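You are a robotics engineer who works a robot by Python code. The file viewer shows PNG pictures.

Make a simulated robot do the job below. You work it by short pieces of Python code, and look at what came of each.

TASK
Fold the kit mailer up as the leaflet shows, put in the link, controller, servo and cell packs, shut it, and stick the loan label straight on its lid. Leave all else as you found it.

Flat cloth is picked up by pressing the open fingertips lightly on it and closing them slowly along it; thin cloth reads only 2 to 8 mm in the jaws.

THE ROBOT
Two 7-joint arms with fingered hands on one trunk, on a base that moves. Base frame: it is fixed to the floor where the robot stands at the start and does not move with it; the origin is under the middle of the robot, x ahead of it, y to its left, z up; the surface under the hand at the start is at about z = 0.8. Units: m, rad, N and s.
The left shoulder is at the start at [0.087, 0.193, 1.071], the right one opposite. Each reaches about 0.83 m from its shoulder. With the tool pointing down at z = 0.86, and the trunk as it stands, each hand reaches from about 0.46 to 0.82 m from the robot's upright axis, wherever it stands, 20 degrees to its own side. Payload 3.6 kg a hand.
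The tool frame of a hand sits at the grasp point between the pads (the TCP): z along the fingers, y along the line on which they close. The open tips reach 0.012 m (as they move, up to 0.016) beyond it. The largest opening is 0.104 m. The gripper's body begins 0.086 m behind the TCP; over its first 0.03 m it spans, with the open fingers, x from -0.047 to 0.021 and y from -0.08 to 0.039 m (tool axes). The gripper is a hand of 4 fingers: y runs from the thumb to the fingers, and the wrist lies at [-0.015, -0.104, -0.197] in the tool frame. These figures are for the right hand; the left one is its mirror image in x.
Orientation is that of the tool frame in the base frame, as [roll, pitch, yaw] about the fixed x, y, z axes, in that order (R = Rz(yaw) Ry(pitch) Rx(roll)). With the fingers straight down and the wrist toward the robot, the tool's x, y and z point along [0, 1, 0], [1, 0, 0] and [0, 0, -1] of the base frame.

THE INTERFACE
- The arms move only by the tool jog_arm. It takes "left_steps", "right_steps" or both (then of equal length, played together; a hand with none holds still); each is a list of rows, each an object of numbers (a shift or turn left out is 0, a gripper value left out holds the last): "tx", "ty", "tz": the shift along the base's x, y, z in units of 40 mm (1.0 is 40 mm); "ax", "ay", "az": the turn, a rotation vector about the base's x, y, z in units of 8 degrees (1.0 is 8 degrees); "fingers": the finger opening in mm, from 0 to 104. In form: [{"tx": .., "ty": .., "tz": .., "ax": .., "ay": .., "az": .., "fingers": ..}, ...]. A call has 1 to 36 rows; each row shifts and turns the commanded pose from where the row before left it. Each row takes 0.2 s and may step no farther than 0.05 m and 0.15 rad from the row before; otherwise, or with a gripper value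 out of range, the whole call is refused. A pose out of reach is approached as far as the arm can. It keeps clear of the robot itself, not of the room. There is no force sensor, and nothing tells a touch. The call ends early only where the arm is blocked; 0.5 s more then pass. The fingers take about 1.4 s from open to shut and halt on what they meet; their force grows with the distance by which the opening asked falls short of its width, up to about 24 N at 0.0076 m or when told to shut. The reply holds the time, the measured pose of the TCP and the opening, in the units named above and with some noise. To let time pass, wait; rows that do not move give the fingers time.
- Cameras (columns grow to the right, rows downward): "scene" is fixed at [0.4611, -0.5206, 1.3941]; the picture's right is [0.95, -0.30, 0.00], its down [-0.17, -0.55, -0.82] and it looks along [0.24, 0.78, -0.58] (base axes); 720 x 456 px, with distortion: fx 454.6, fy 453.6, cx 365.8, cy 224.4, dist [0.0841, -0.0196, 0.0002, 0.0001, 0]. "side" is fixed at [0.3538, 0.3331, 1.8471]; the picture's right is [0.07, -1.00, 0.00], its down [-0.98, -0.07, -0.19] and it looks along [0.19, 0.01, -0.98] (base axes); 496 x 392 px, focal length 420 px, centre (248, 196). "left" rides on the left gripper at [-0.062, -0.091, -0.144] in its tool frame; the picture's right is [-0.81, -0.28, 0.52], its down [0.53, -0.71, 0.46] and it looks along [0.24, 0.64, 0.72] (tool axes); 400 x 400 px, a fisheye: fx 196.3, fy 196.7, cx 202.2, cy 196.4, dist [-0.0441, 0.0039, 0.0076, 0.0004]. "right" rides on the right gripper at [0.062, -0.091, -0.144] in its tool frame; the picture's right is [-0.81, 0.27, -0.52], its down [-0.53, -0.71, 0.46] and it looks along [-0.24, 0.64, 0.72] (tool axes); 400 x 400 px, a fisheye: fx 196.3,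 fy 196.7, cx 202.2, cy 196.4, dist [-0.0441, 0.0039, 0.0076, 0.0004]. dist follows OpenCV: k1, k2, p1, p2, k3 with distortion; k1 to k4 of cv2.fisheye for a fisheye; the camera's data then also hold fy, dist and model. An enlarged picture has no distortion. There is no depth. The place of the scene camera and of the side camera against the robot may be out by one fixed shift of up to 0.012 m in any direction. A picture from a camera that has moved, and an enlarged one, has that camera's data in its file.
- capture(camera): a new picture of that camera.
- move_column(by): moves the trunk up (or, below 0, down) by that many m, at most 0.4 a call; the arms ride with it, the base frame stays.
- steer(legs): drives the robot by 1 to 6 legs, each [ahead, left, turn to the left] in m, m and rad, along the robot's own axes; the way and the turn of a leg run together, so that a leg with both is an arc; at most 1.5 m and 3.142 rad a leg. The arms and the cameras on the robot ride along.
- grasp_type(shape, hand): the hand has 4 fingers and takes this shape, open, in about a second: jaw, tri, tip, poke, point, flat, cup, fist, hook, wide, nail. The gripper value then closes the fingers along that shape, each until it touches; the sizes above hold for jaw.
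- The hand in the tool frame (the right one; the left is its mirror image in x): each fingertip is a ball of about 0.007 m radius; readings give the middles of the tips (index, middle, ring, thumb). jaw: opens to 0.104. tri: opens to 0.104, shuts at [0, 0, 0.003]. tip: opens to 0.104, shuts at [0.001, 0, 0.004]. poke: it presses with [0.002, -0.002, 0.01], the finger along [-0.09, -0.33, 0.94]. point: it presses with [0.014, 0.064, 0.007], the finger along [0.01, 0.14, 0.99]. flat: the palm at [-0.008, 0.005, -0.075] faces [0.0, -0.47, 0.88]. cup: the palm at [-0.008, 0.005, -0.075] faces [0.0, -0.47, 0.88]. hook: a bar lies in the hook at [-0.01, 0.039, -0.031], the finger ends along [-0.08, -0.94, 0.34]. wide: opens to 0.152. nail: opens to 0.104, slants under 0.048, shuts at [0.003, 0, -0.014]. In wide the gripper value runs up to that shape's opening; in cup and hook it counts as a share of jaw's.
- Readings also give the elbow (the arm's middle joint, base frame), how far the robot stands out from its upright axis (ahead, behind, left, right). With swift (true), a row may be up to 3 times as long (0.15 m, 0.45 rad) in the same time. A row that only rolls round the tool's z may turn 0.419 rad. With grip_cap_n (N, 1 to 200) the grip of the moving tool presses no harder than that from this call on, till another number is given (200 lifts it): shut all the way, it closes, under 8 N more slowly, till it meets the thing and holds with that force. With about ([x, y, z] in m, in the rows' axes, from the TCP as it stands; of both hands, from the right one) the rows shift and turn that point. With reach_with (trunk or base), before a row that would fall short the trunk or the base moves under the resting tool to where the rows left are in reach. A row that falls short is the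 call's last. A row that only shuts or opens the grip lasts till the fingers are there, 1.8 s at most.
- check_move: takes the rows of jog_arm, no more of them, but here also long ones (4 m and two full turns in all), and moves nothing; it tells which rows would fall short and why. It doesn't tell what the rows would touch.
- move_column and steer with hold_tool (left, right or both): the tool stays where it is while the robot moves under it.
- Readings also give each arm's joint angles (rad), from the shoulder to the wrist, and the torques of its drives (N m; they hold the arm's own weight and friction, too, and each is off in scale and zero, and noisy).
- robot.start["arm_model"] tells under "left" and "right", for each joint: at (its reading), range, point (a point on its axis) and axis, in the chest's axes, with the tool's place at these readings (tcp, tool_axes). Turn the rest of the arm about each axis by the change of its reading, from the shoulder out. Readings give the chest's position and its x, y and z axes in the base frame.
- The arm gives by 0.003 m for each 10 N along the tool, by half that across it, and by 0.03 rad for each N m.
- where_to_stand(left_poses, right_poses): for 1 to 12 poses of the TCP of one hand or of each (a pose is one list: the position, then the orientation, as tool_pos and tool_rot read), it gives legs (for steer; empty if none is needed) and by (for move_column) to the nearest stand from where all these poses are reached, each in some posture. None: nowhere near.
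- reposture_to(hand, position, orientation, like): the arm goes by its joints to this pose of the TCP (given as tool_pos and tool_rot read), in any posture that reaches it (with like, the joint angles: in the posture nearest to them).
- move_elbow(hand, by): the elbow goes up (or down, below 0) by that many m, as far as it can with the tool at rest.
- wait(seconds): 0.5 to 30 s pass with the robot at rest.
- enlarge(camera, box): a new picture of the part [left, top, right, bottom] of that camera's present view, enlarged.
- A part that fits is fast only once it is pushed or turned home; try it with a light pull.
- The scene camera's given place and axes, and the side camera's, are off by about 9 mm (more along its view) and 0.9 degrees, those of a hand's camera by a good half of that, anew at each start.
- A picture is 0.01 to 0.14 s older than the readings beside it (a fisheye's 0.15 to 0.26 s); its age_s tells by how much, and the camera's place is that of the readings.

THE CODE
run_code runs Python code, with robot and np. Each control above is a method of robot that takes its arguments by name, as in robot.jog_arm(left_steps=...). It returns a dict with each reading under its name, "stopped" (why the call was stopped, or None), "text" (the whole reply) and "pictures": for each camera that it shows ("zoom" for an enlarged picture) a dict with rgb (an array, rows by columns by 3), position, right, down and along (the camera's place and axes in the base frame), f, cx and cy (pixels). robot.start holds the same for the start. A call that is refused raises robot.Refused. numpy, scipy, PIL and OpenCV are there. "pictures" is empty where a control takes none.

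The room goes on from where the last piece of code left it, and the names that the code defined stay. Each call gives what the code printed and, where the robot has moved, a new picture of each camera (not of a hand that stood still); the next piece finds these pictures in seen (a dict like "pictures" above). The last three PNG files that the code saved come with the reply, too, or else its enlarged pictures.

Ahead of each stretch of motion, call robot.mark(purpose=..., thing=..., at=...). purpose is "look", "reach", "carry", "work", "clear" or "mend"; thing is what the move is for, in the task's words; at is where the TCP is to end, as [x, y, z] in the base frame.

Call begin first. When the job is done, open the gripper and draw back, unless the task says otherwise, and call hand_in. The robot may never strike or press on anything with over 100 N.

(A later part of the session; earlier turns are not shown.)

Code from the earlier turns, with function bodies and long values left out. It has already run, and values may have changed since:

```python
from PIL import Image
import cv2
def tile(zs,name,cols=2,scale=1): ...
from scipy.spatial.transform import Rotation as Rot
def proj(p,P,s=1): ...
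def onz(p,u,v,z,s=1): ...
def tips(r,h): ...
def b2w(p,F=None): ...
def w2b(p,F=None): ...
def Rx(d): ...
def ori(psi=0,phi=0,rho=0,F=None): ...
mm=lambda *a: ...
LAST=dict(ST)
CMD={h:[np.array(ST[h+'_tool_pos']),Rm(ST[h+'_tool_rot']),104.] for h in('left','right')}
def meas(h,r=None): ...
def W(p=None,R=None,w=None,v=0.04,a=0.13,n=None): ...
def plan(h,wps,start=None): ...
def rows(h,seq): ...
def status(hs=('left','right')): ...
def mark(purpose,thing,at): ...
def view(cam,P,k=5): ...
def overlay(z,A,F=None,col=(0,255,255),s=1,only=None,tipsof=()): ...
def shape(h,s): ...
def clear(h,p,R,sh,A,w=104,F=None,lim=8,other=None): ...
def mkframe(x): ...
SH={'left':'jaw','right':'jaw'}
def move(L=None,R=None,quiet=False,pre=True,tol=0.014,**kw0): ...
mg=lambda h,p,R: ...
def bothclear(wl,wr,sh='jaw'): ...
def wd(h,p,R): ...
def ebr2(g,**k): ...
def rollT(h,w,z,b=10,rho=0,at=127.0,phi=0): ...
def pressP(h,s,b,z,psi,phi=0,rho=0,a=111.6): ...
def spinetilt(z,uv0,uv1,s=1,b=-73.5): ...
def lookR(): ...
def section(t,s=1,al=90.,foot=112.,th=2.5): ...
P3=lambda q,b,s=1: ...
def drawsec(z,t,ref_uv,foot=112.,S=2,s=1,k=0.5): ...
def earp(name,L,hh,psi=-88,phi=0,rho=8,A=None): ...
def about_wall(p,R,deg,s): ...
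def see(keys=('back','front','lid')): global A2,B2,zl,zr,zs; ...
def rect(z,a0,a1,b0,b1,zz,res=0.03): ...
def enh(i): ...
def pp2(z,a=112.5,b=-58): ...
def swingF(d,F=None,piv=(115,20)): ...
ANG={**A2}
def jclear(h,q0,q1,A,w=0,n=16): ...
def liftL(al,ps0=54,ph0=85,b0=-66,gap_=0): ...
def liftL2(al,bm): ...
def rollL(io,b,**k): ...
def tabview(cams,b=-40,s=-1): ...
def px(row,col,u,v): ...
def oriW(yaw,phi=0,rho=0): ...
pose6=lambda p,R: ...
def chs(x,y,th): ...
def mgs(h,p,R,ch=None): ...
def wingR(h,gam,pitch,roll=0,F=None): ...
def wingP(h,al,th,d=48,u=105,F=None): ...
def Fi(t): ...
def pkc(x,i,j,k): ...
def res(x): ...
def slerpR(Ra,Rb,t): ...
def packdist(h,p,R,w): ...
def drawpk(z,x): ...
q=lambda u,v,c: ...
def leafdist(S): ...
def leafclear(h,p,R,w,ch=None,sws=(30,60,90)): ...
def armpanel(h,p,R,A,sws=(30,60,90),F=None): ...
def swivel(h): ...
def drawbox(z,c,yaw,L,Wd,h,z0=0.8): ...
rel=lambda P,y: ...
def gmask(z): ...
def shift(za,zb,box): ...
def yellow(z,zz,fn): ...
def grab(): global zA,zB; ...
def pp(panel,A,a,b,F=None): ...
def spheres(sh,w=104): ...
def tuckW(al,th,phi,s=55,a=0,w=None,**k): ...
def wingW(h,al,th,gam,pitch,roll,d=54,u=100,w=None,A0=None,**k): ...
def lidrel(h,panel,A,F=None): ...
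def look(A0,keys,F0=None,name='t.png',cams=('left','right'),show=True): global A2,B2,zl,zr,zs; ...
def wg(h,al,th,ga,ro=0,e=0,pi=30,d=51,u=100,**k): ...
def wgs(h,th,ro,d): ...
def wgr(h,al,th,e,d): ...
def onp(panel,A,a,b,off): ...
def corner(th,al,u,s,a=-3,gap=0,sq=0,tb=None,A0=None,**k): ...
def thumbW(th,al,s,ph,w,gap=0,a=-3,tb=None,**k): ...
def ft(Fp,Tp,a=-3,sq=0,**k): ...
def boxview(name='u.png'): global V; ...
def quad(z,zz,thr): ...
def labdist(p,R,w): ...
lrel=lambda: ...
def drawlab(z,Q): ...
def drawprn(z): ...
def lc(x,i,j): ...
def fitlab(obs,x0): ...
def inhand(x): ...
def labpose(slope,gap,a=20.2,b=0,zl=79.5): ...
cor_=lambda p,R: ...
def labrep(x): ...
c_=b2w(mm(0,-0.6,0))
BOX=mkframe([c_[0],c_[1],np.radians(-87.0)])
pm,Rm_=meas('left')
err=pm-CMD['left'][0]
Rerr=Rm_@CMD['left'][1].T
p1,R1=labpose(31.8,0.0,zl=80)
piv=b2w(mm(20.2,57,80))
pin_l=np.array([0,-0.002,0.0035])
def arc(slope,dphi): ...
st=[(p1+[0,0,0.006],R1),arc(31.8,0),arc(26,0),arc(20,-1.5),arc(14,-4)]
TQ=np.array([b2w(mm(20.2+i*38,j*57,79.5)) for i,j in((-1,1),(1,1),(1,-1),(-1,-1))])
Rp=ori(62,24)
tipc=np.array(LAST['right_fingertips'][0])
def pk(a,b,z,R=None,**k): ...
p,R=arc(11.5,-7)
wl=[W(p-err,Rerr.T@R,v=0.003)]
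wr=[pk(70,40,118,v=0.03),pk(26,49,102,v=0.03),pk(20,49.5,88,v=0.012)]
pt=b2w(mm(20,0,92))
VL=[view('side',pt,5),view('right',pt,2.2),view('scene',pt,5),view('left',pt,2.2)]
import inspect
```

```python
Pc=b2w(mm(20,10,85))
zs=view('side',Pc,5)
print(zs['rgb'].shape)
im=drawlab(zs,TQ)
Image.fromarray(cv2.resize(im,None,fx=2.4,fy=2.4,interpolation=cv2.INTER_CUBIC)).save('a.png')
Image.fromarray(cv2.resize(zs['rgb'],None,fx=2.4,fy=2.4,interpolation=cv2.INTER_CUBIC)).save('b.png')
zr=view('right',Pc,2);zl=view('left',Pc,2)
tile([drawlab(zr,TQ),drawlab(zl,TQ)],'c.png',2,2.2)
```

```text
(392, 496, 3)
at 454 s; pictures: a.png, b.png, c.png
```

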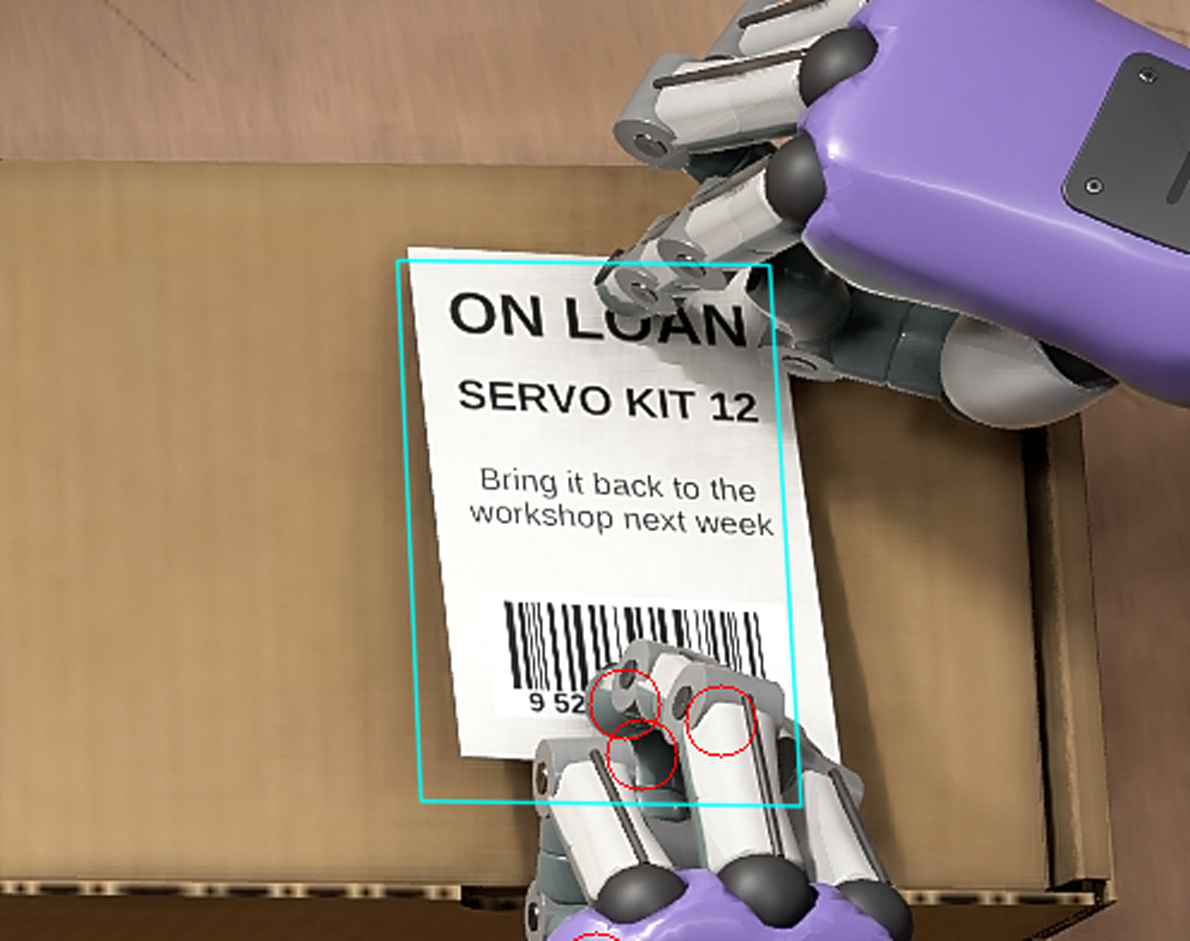

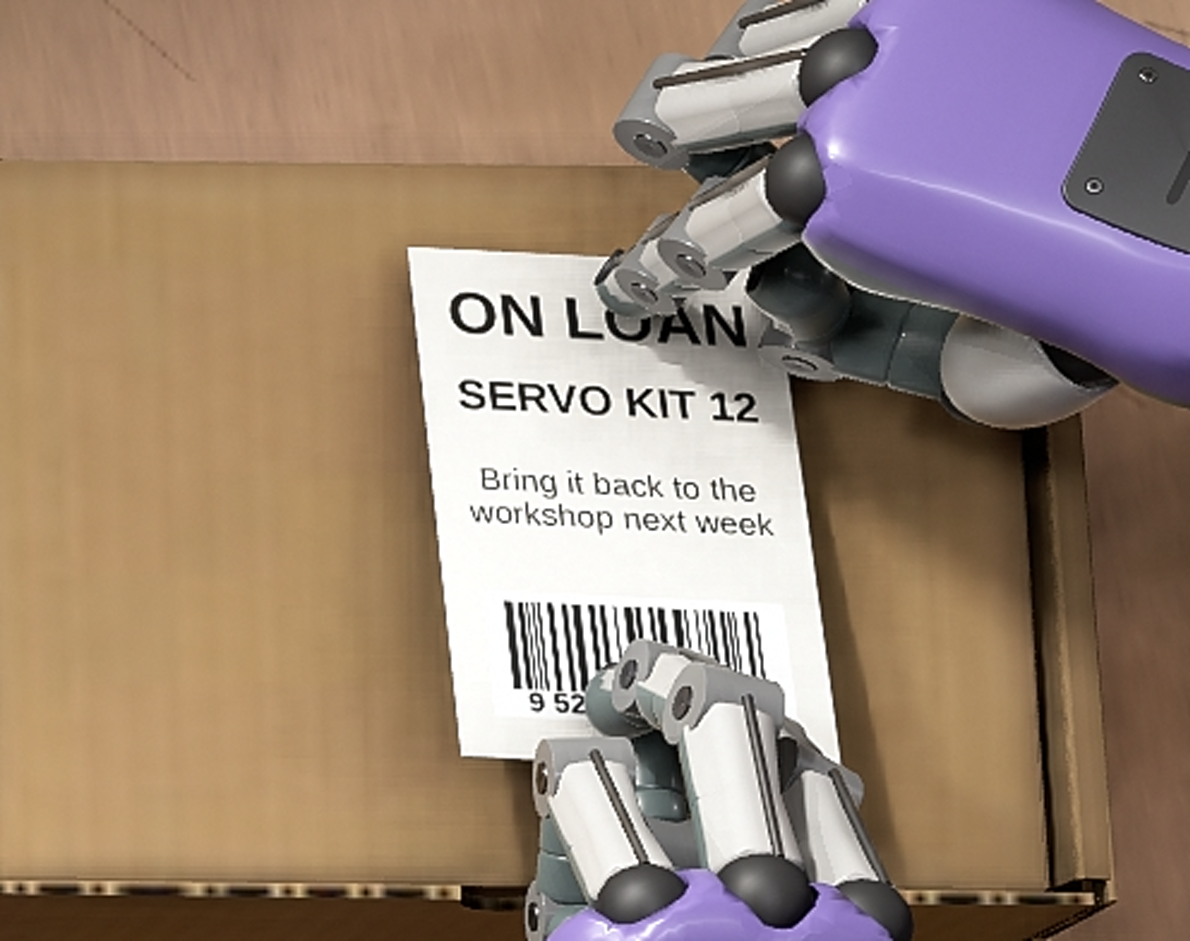

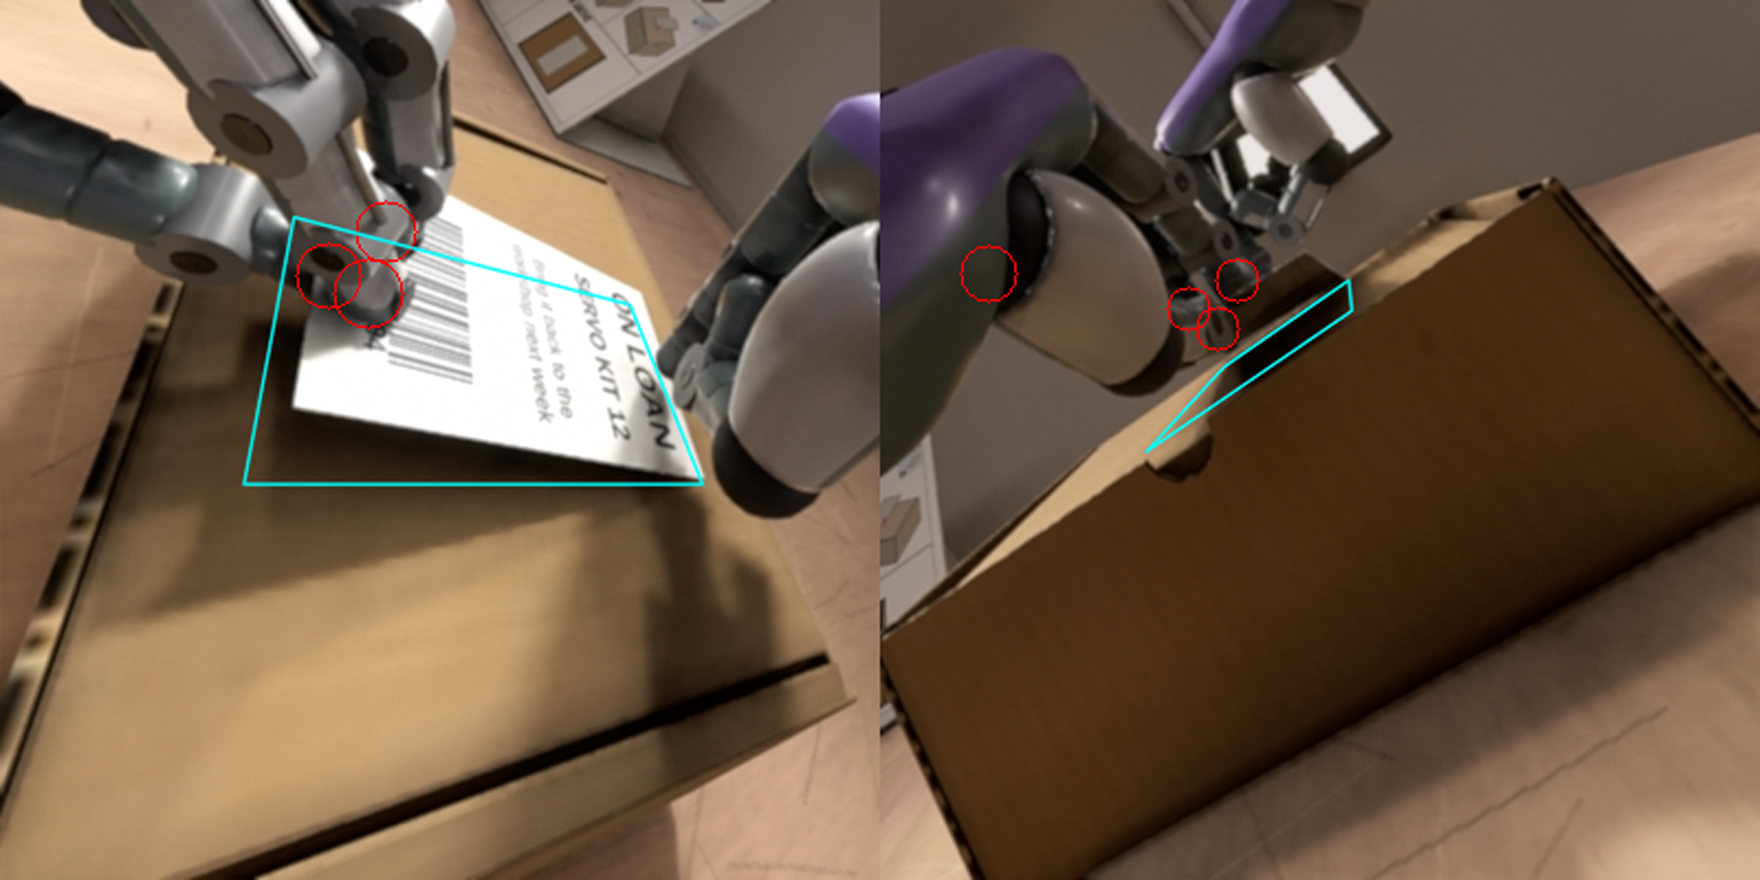

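```python
def sc(u,v,s): return ((u+0.5)/s-0.5,(v+0.5)/s-0.5)
obs=[(zs,sc(408,247,2.4),(-1,1)),(zs,sc(461,756,2.4),(-1,-1)),(zr,sc(703,481,2.2),(1,1)),(zr,sc(293,408,2.2),(1,-1)),(zr,sc(641,291,2.2),(-1,1))]
x0=np.r_[b2w(mm(20,0,92)),Rot.from_matrix(BOX[1]@Rx(-12)).as_rotvec()]
xL2=fitlab(obs,x0);labrep(xL2)
for c in [(-1,1),(1,1),(1,-1),(-1,-1)]:
    print(c,(w2b(lc(xL2,*c))*1000).round(1),proj(zs,lc(xL2,*c))[0]*2.4)
print(tips(LAST,'left'),tips(LAST,'right'))
print([(w2b(np.array(t))*1000).round(1) for t in tips(LAST,'left')])
print([(w2b(np.array(t))*1000).round(1) for t in tips(LAST,'right')])
print(LAST['text'][:3000])
```

```text
res 0.5
yaw,pitch,roll [  0.04 -10.37   4.35] far [-17.8  57.3  86.7] [58.  56.4 81. ] near mid [ 20.2 -55.3 104.4]
(-1, 1) [-17.8  57.3  86.7] [406.4085 245.5895]
(1, 1) [58.  56.4 81. ] [770.4478 264.4318]
(1, -1) [ 58.1 -55.8 101.6] [840.1488 772.0458]
(-1, -1) [-17.7 -54.8 107.2] [461.1008 754.7597]
[[0.6283 0.0062 0.9057]
 [0.63   0.0255 0.9072]
 [0.5688 0.0411 0.9391]
 [0.6229 0.0185 0.897 ]] [[ 0.7214  0.0185  0.8955]
 [ 0.7215 -0.0077  0.9389]
 [ 0.7331 -0.0198  0.9466]
 [ 0.7098  0.0013  0.9342]]
[array([ 33.5, -46.7, 105.7]), array([ 14.3, -44.1, 107.2]), array([  -4.5, -104.3,  139.1]), array([ 21. , -51.5,  97. ])]
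[array([26.1, 46.8, 95.5]), array([ 52.3,  45.6, 138.9]), array([ 65. ,  56.5, 146.6]), array([ 42.7,  34.4, 134.2])]
time: 454.2
left_tool_pos: [0.6263, 0.0167, 0.9073]
left_tool_rot: [2.105, -0.084, 1.536]
left_grip_width: 0.0
left_shape: tri
left_fingertips: [[-0.0105, 0.0006, 0.0024], [0.0089, 0.001, 0.0033], [0.025, -0.004, -0.0654], [0.0008, -0.0107, 0.0023]]
left_joint angles: [1.827, 0.333, -1.7, 1.855, 2.642, 1.51, -1.515]
left_joint torques: [8.9, 0.03, 7.89, 1.2, -0.2, 0.11, -0.08]
left_elbow: [0.3663, 0.3234, 0.9675]
right_tool_pos: [0.7231, 0.0166, 0.898]
right_tool_rot: [2.719, 0.0, 2.705]
right_grip_width: 0.0002
right_shape: poke
right_fingertips: [[0.0024, -0.0001, 0.0027], [-0.0088, -0.004, -0.0466], [-0.0244, -0.0063, -0.0561], [0.0056, -0.0029, -0.041]]
right_joint angles: [1.953, 0.438, -1.206, 0.887, 2.061, -0.897, -0.972]
right_joint torques: [18.23, 0.86, 6.35, 2.27, 0.63, 0.67, 0.08]
right_elbow: [0.3903, -0.2449, 1.02]
left joints allow a turn about the tool's z of: [0.698, -2.094]
right joints allow a turn about the tool's z of: [0.349, -0.175]
trunk travel left (down, up): [-0.301, 0.235]
robot x, y, heading: [0.0079, 0.0446, 0.031]
stands out: [0.76, 0.284, 0.324, 0.373]
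chest position: [0.0728, 0.0465, 1.0833]
chest axes: [[0.8271, 0.0256, -0.5615], [-0.031, 0.9995, 0.0], [0.5612, 0.0174, 0.8275]]
at 454 s; pictures: none, as the robot has not moved
```

```python
tipR=np.array([0.0024,-0.0001,0.0027])
def pk2(a,b,zc,R=None,**k):
    R=Rp if R is None else R;return W(b2w(mm(a,b,zc))-R@tipR,R,**k)
w1=pk2(18.2,47.3,92.5,v=0.006);w2=pk2(18.2,47.3,87.0,v=0.003)
mark('work','loan label',w2['p'])
move(R=[w1,w2])
print([(w2b(np.array(t))*1000).round(1) for t in tips(LAST,'right')][0]);status(('left',))
def labviews(name='a.png'):
    global zs,zr,zl
    zs=view('side',Pc,5);zr=view('right',Pc,2);zl=view('left',Pc,2)
    Image.fromarray(cv2.resize(drawlab(zs,TQ),None,fx=2.4,fy=2.4,interpolation=cv2.INTER_CUBIC)).save('a.png')
    tile([drawlab(zr,TQ),drawlab(zl,TQ)],'c.png',2,2.2)
labviews()
```

```text
right box [21.2 49.3 91.6] err(box) [1.  0.4 2.1] rot err [0.1 0.2 0.1] w 0.0002 q [ 1.94  0.42 -1.2   0.87  2.05 -0.89 -0.98]
t 455.5 stopped None
[19.2 47.7 89.1]
left box [ 22.5 -48.4 107.2] err(box) [-0.8  0.7  1.4] rot err [ 0.6  0.1 -0. ] w 0.0 q [ 1.83  0.33 -1.7   1.86  2.65  1.51 -1.52]
t 455.5 stopped None
at 455 s; pictures: scene, right, side, a.png, c.png
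```

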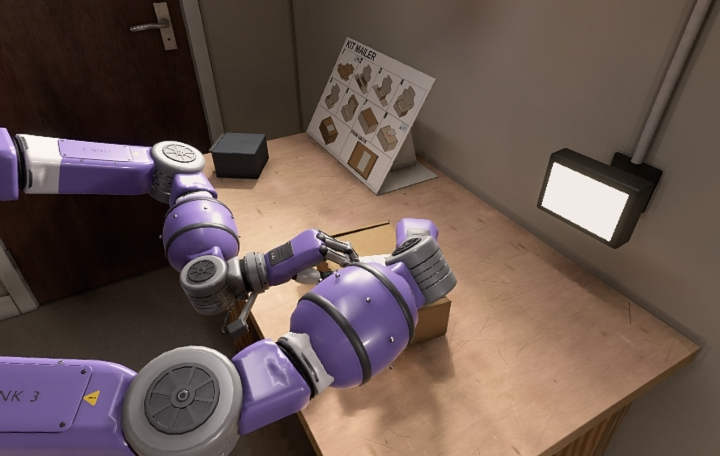

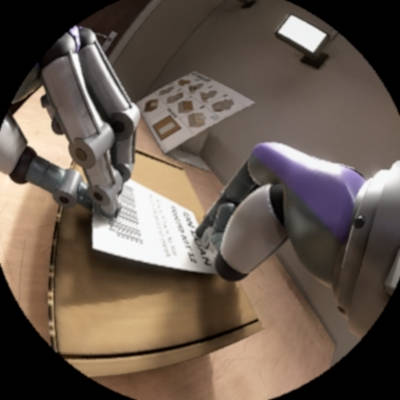

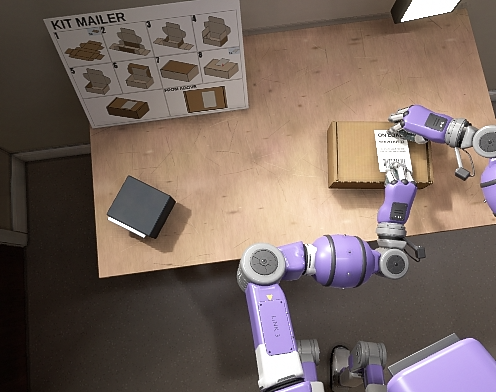

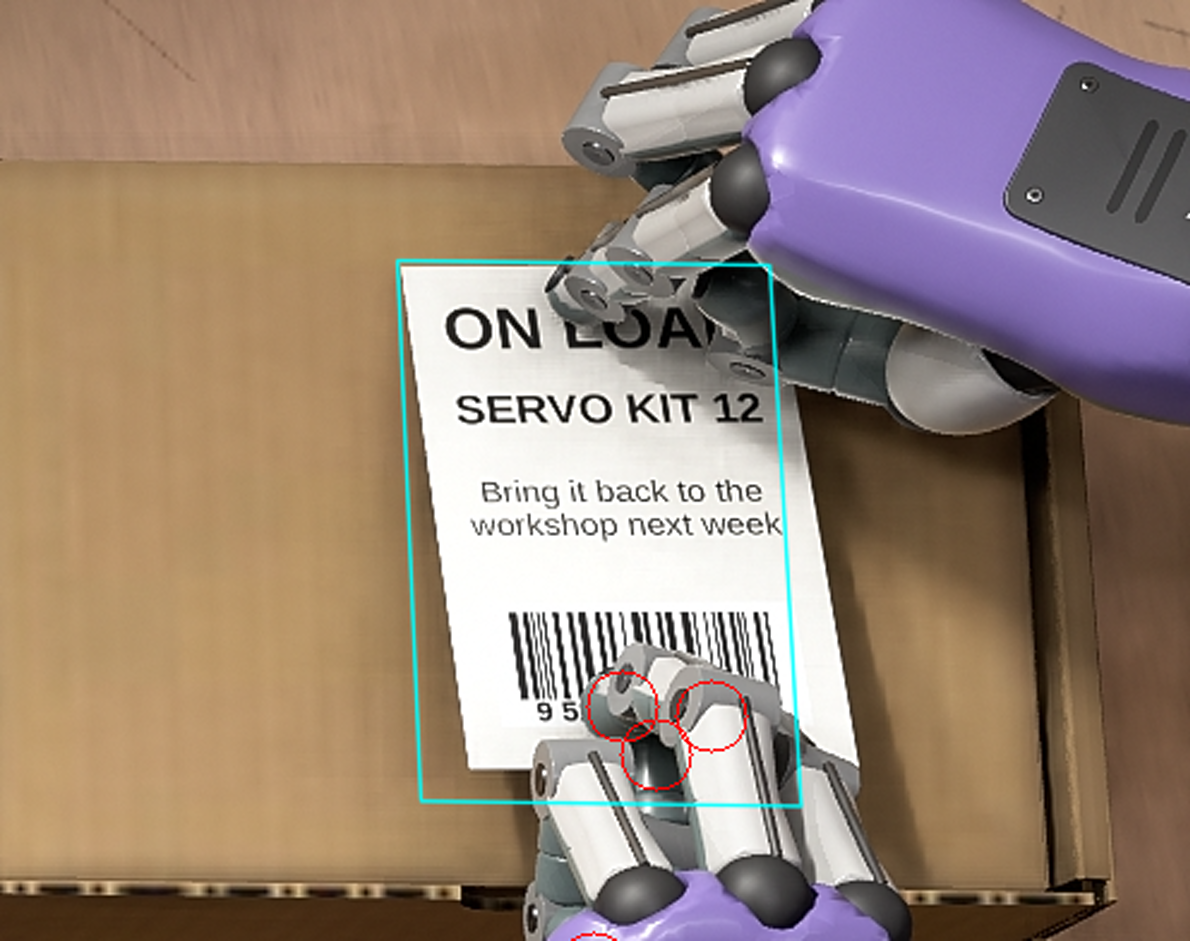

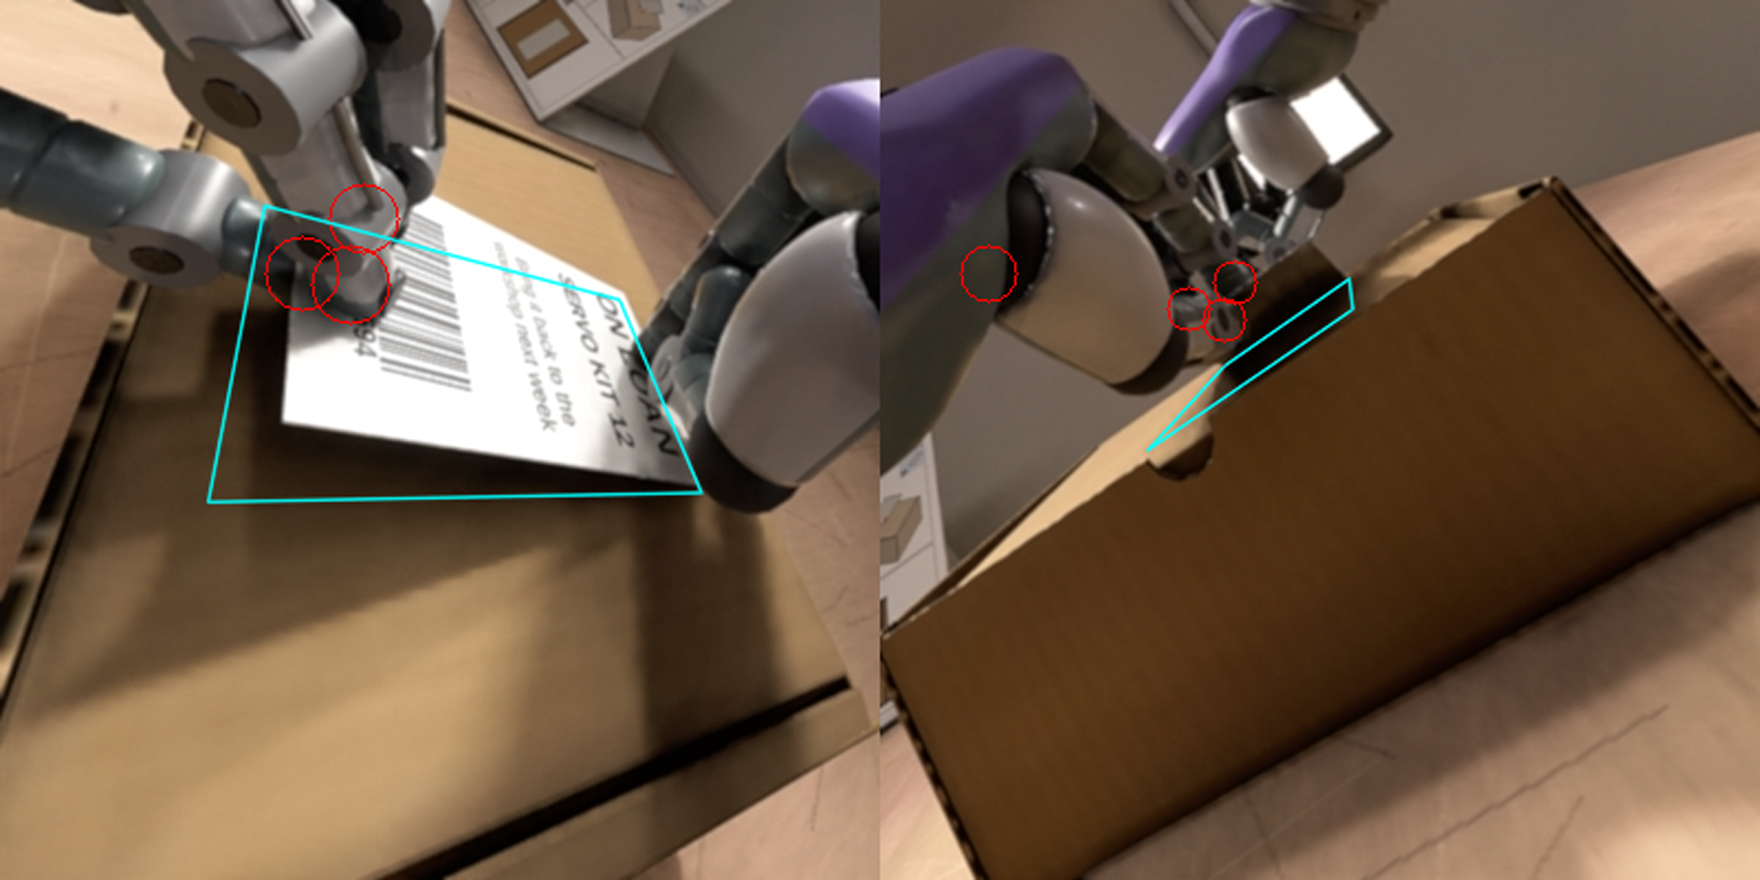

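```python
obs=[(zs,sc(401,266,2.4),(-1,1)),(zs,sc(469,769,2.4),(-1,-1)),(zr,sc(700,488,2.2),(1,1)),(zr,sc(282,423,2.2),(1,-1)),(zr,sc(617,302,2.2),(-1,1))]
xL2=fitlab(obs,xL2);labrep(xL2)
for c in [(-1,1),(1,1),(1,-1),(-1,-1)]:
    print(c,(w2b(lc(xL2,*c))*1000).round(1),proj(zs,lc(xL2,*c))[0]*2.4)
print([(w2b(np.array(t))*1000).round(1) for t in tips(LAST,'left')])
# check box edges in the side picture
for nm,uv in dict(backL=(5,160),backM=(540,165),frontL=(10,880),frontM=(450,884),frontR=(1045,892),rightB=(1022,432)).items():
    print(nm,(w2b(onz(zs,sc(*uv,2.4),0.8795))*1000).round(1))
```

```text
res 1.9
yaw,pitch,roll [  1.19 -12.19  -0.91] far [-17.6  55.4  79.3] [58.4 57.2 80.5] near mid [ 22.7 -55.1 104. ]
(-1, 1) [-17.6  55.4  79.3] [397.5837 267.1678]
(1, 1) [58.4 57.2 80.5] [771.3492 261.2616]
(1, -1) [ 60.7 -54.2 104.6] [859.0654 760.3983]
(-1, -1) [-15.2 -56.  103.4] [468.1991 765.7587]
[array([ 31.9, -45.8, 105.5]), array([ 13.9, -44.3, 107.1]), array([  -4.8, -104.5,  139.1]), array([ 23.5, -51.8,  98. ])]
Traceback (most recent call last):
  File "code255", line 8, in <module>
    print(nm,(w2b(onz(zs,sc(*uv,2.4),0.8795))*1000).round(1))
                  ~~~^^^^^^^^^^^^^^^^^^^^^^^
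TypeError: onz() missing 1 required positional argument: 'z'
at 455 s; pictures: none, as the robot has not moved
```

```python
for nm,uv in dict(backL=(5,160),backM=(540,165),frontL=(10,880),frontM=(450,884),frontR=(1045,892),rightB=(1022,432),rightF=(1045,880),labFL=(401,266)).items():
    print(nm,(w2b(onz(zs,*sc(*uv,2.4),0.8795))*1000).round(1))
zw=view('side',b2w(mm(0,0,80)),3.2)
Image.fromarray(cv2.resize(drawlab(zw,TQ),None,fx=3,fy=3,interpolation=cv2.INTER_CUBIC)).save('a.png')
```

```text
backL [-97.4  77.6  79.5]
backM [12.4 78.  79.5]
frontL [-100.4  -74.5   79.5]
frontM [-12.7 -74.1  79.5]
frontR [105.8 -74.1  79.5]
rightB [107.4  21.9  79.5]
rightF [105.9 -71.6  79.5]
labFL [-17.   55.8  79.5]
at 455 s; pictures: a.png
```

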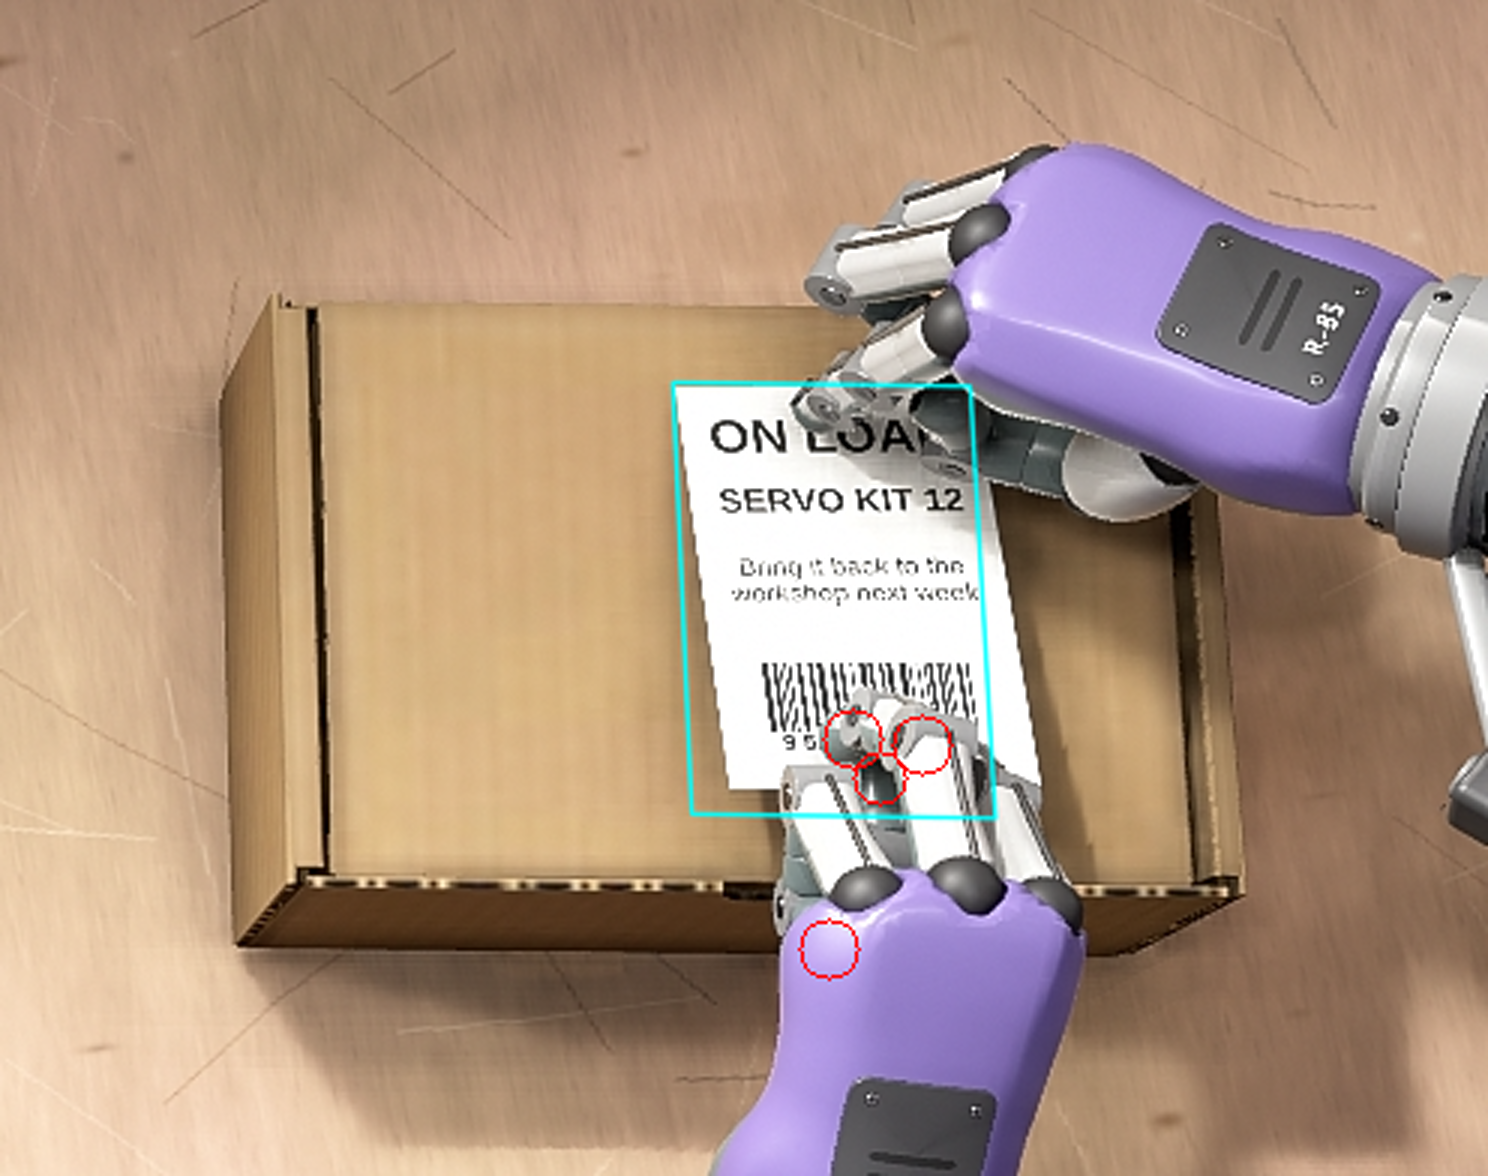

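```python
p,R,w=CMD['left'][:3]
d=lambda a,b,z: BOX[1]@np.array([a,b,z])/1000
p1_=p+d(-2,0,3)
mark('work','loan label',p1_)
move(L=[W(p1_,R,v=0.003)])
move(L=[W(p1_,R,w=0.009,n=1)] ) if False else None
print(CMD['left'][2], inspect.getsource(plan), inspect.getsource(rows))
labviews()
```

```text
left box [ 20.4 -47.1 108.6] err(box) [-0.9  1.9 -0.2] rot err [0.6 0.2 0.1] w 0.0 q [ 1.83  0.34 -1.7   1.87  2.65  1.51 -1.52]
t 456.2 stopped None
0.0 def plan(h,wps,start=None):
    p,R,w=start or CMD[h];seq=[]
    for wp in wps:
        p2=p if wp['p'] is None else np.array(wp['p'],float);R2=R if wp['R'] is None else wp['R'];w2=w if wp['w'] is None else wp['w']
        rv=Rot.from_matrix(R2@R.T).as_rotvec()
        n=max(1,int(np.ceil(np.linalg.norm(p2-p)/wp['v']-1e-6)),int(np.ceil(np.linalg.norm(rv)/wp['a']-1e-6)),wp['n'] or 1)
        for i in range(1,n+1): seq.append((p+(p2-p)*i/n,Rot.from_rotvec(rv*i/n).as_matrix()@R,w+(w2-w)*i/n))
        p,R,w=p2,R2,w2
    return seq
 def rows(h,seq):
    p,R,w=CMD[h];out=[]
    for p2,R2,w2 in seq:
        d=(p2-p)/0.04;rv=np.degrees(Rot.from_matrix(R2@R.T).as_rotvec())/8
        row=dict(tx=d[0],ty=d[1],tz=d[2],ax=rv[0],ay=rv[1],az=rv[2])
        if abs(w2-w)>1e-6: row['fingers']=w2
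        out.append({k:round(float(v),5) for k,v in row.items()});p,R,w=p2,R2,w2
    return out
at 456 s; pictures: scene, side, a.png, c.png
```

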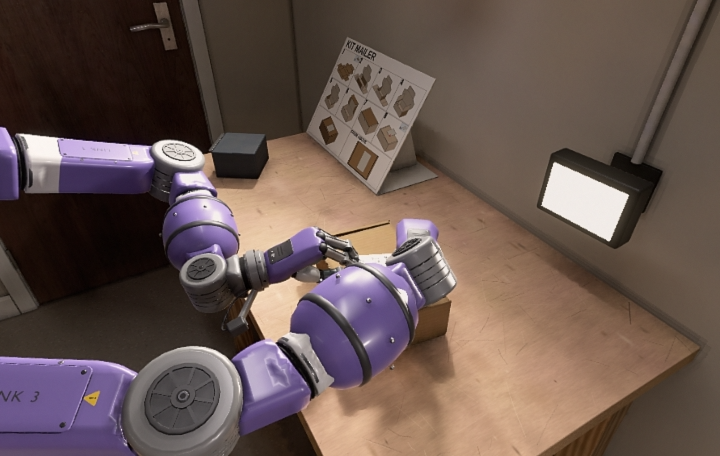

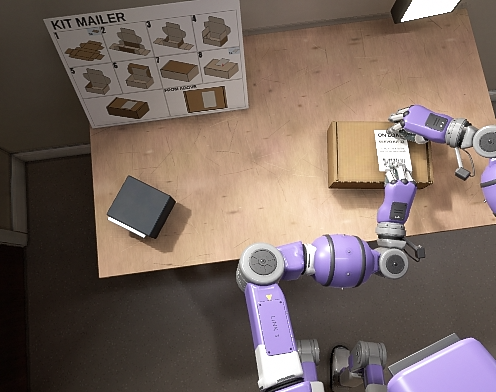

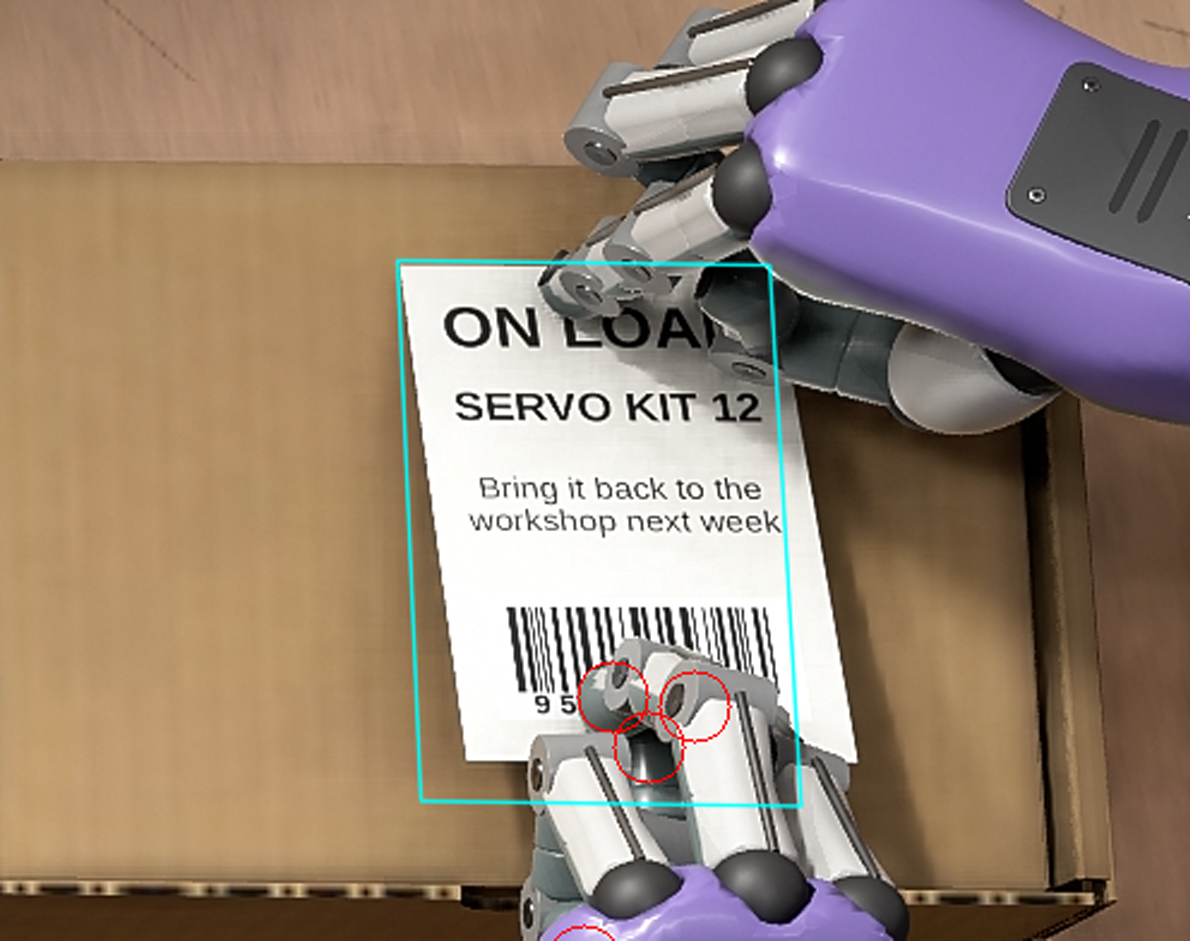

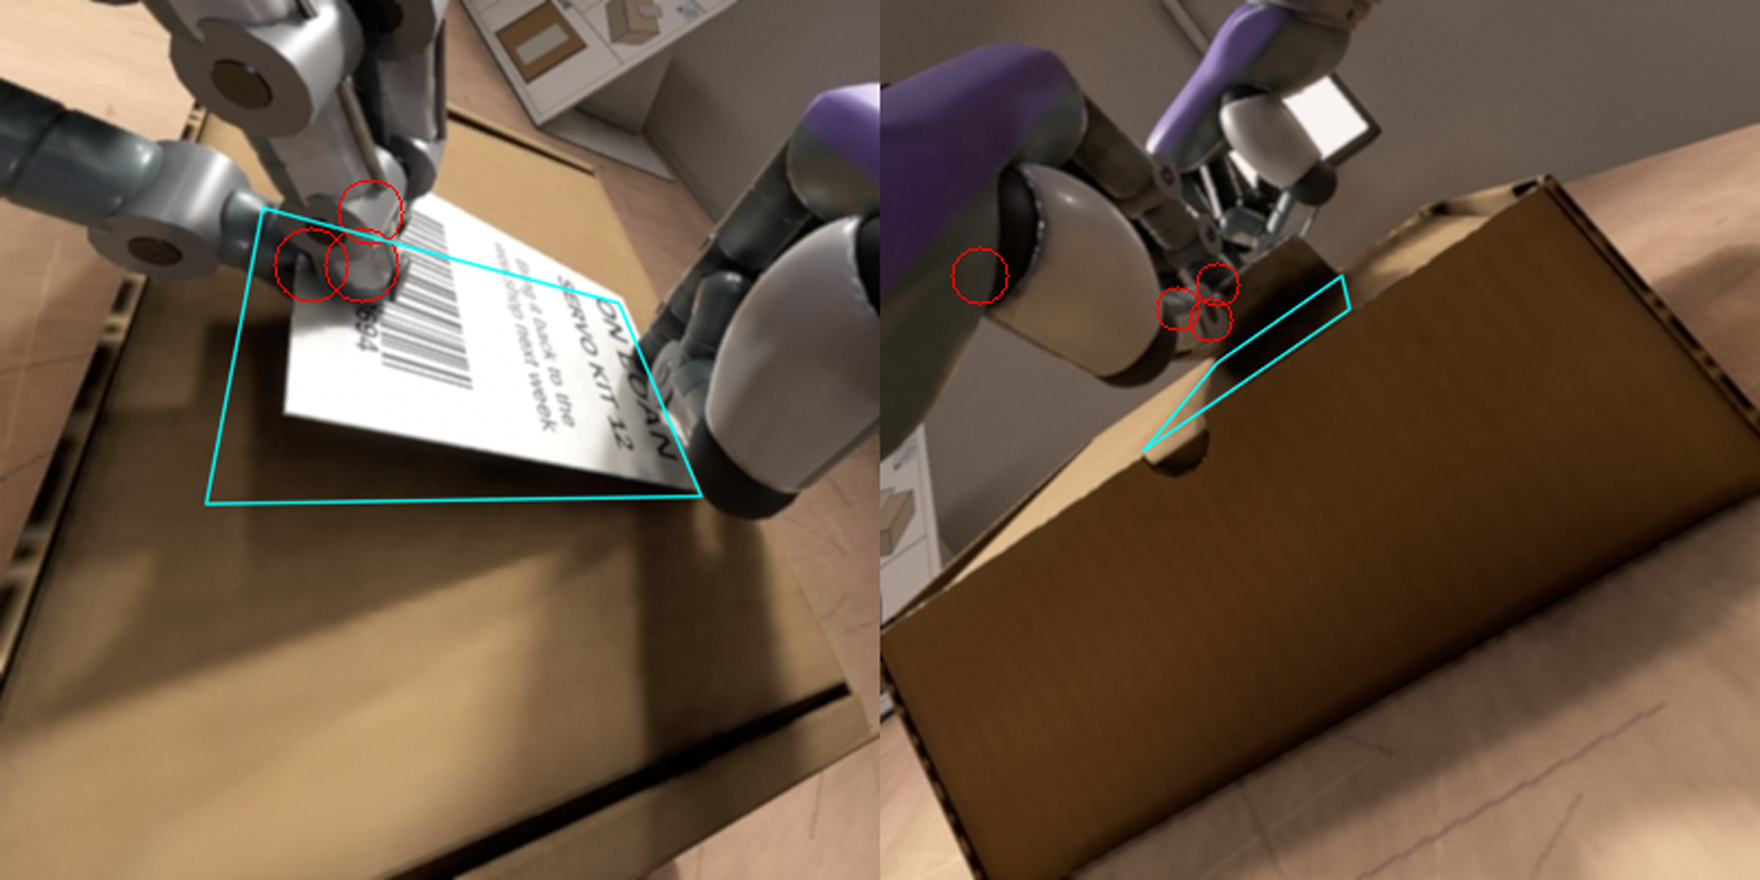

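```python
obs=[(zs,sc(401,265,2.4),(-1,1)),(zs,sc(467,760,2.4),(-1,-1)),(zs,sc(858,762,2.4),(1,-1)),(zr,sc(700,490,2.2),(1,1)),(zr,sc(285,413,2.2),(1,-1)),(zr,sc(618,303,2.2),(-1,1))]
xL2=fitlab(obs,xL2);labrep(xL2)
print([(w2b(np.array(t))*1000).round(1) for t in tips(LAST,'right')][0],LAST['right_fingertips']);status(('right',))
print(LAST['text'][-700:])
z6=view('side',b2w(mm(20,48,85)),6)
im=overlay(z6,{},only=['x'],tipsof=['right'])
Image.fromarray(cv2.resize(im,None,fx=2.4,fy=2.4,interpolation=cv2.INTER_CUBIC)).save('a.png')
```

```text
res 1.8
yaw,pitch,roll [  0.85 -12.91  -0.19] far [-17.8  55.8  80.2] [58.2 57.  80.5] near mid [ 21.8 -54.7 105.8]
[17.4 49.9 88.7] [[0.0018, 0.0026, 0.0038], [-0.0088, -0.004, -0.0466], [-0.0244, -0.0063, -0.0561], [0.0056, -0.0029, -0.041]]
right box [21.8 49.6 91.1] err(box) [1.5 0.7 1.6] rot err [0.1 0.2 0.1] w 0.0002 q [ 1.94  0.42 -1.2   0.87  2.05 -0.89 -0.98]
t 456.2 stopped None
ot: [2.719, 0.0, 2.707]
right_grip_width: 0.0002
right_shape: poke
right_fingertips: [[0.0018, 0.0026, 0.0038], [-0.0088, -0.004, -0.0466], [-0.0244, -0.0063, -0.0561], [0.0056, -0.0029, -0.041]]
right_joint angles: [1.941, 0.417, -1.203, 0.873, 2.054, -0.887, -0.979]
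right_joint torques: [16.71, 0.42, 5.48, 1.6, 0.33, 0.4, 0.01]
right_elbow: [0.3907, -0.2362, 1.0144]
left joints allow a turn about the tool's z of: [0.698, -2.094]
trunk travel left (down, up): [-0.301, 0.235]
robot x, y, heading: [0.0079, 0.0445, 0.031]
stands out: [0.761, 0.284, 0.326, 0.367]
chest position: [0.0727, 0.0464, 1.0833]
chest axes: [[0.8272, 0.0256, -0.5614], [-0.0309, 0.9995, 0.0001], [0.5611, 0.0173, 0.8276]]
at 456 s; pictures: a.png
```

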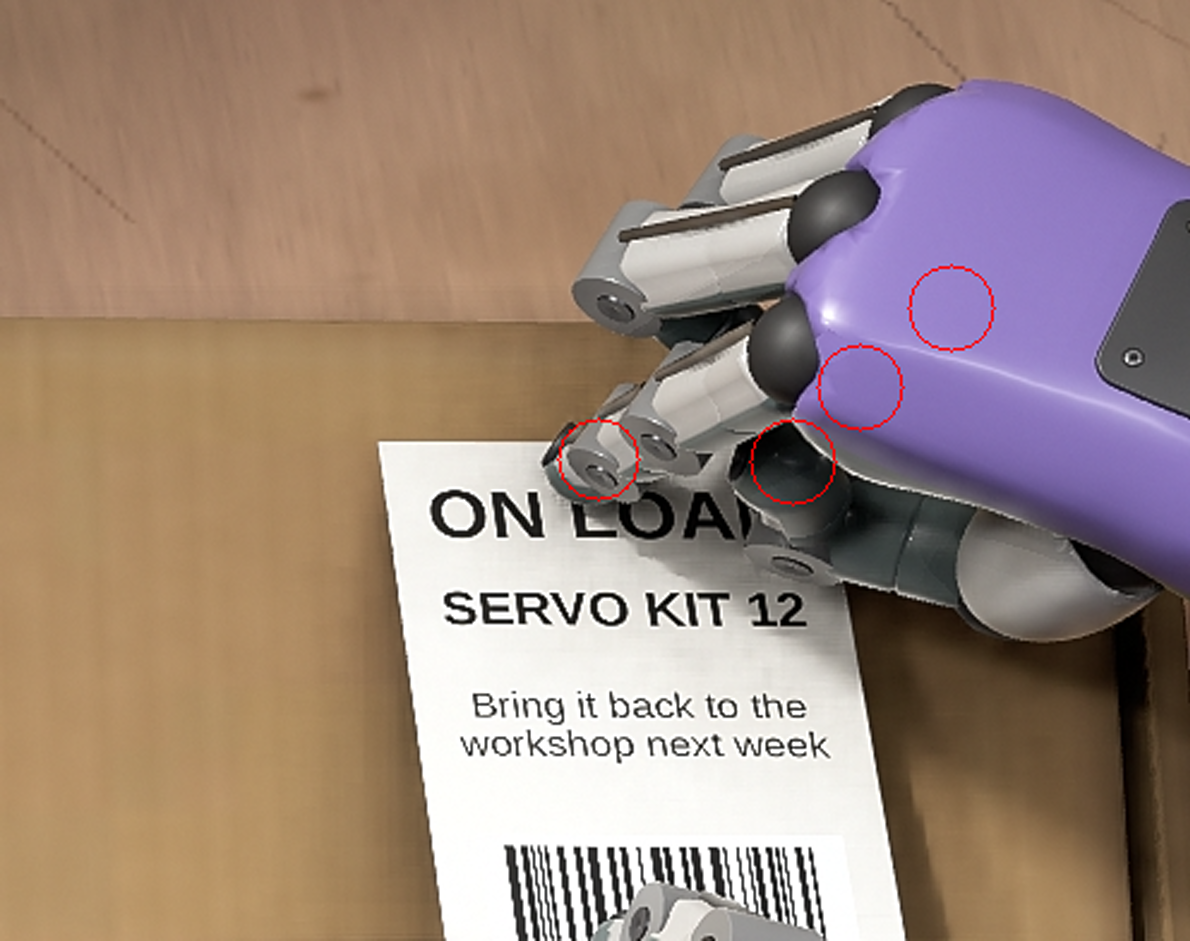

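```python
p,R,w=CMD['left'][:3]
p2_=p+d(0,-30,2)
mark('clear','loan label',p2_)
move(L=[W(p,R,w=9,n=1),W(p+d(0,-10,0),R,v=0.004),W(p2_,R,v=0.01)])
status(('right',))
labviews()
```

```text
left box [ 19.9 -77.5 113. ] err(box) [-1.4  1.6  2.2] rot err [ 0.3  0.2 -0. ] w 0.0096 q [ 1.77  0.35 -1.65  1.97  2.61  1.57 -1.61]
t 458.7 stopped None
right box [21.1 49.2 89. ] err(box) [ 0.9  0.3 -0.5] rot err [0.  0.1 0.1] w 0.0002 q [ 1.94  0.42 -1.2   0.88  2.05 -0.89 -0.98]
t 458.7 stopped None
at 459 s; pictures: scene, left, side, a.png, c.png
```

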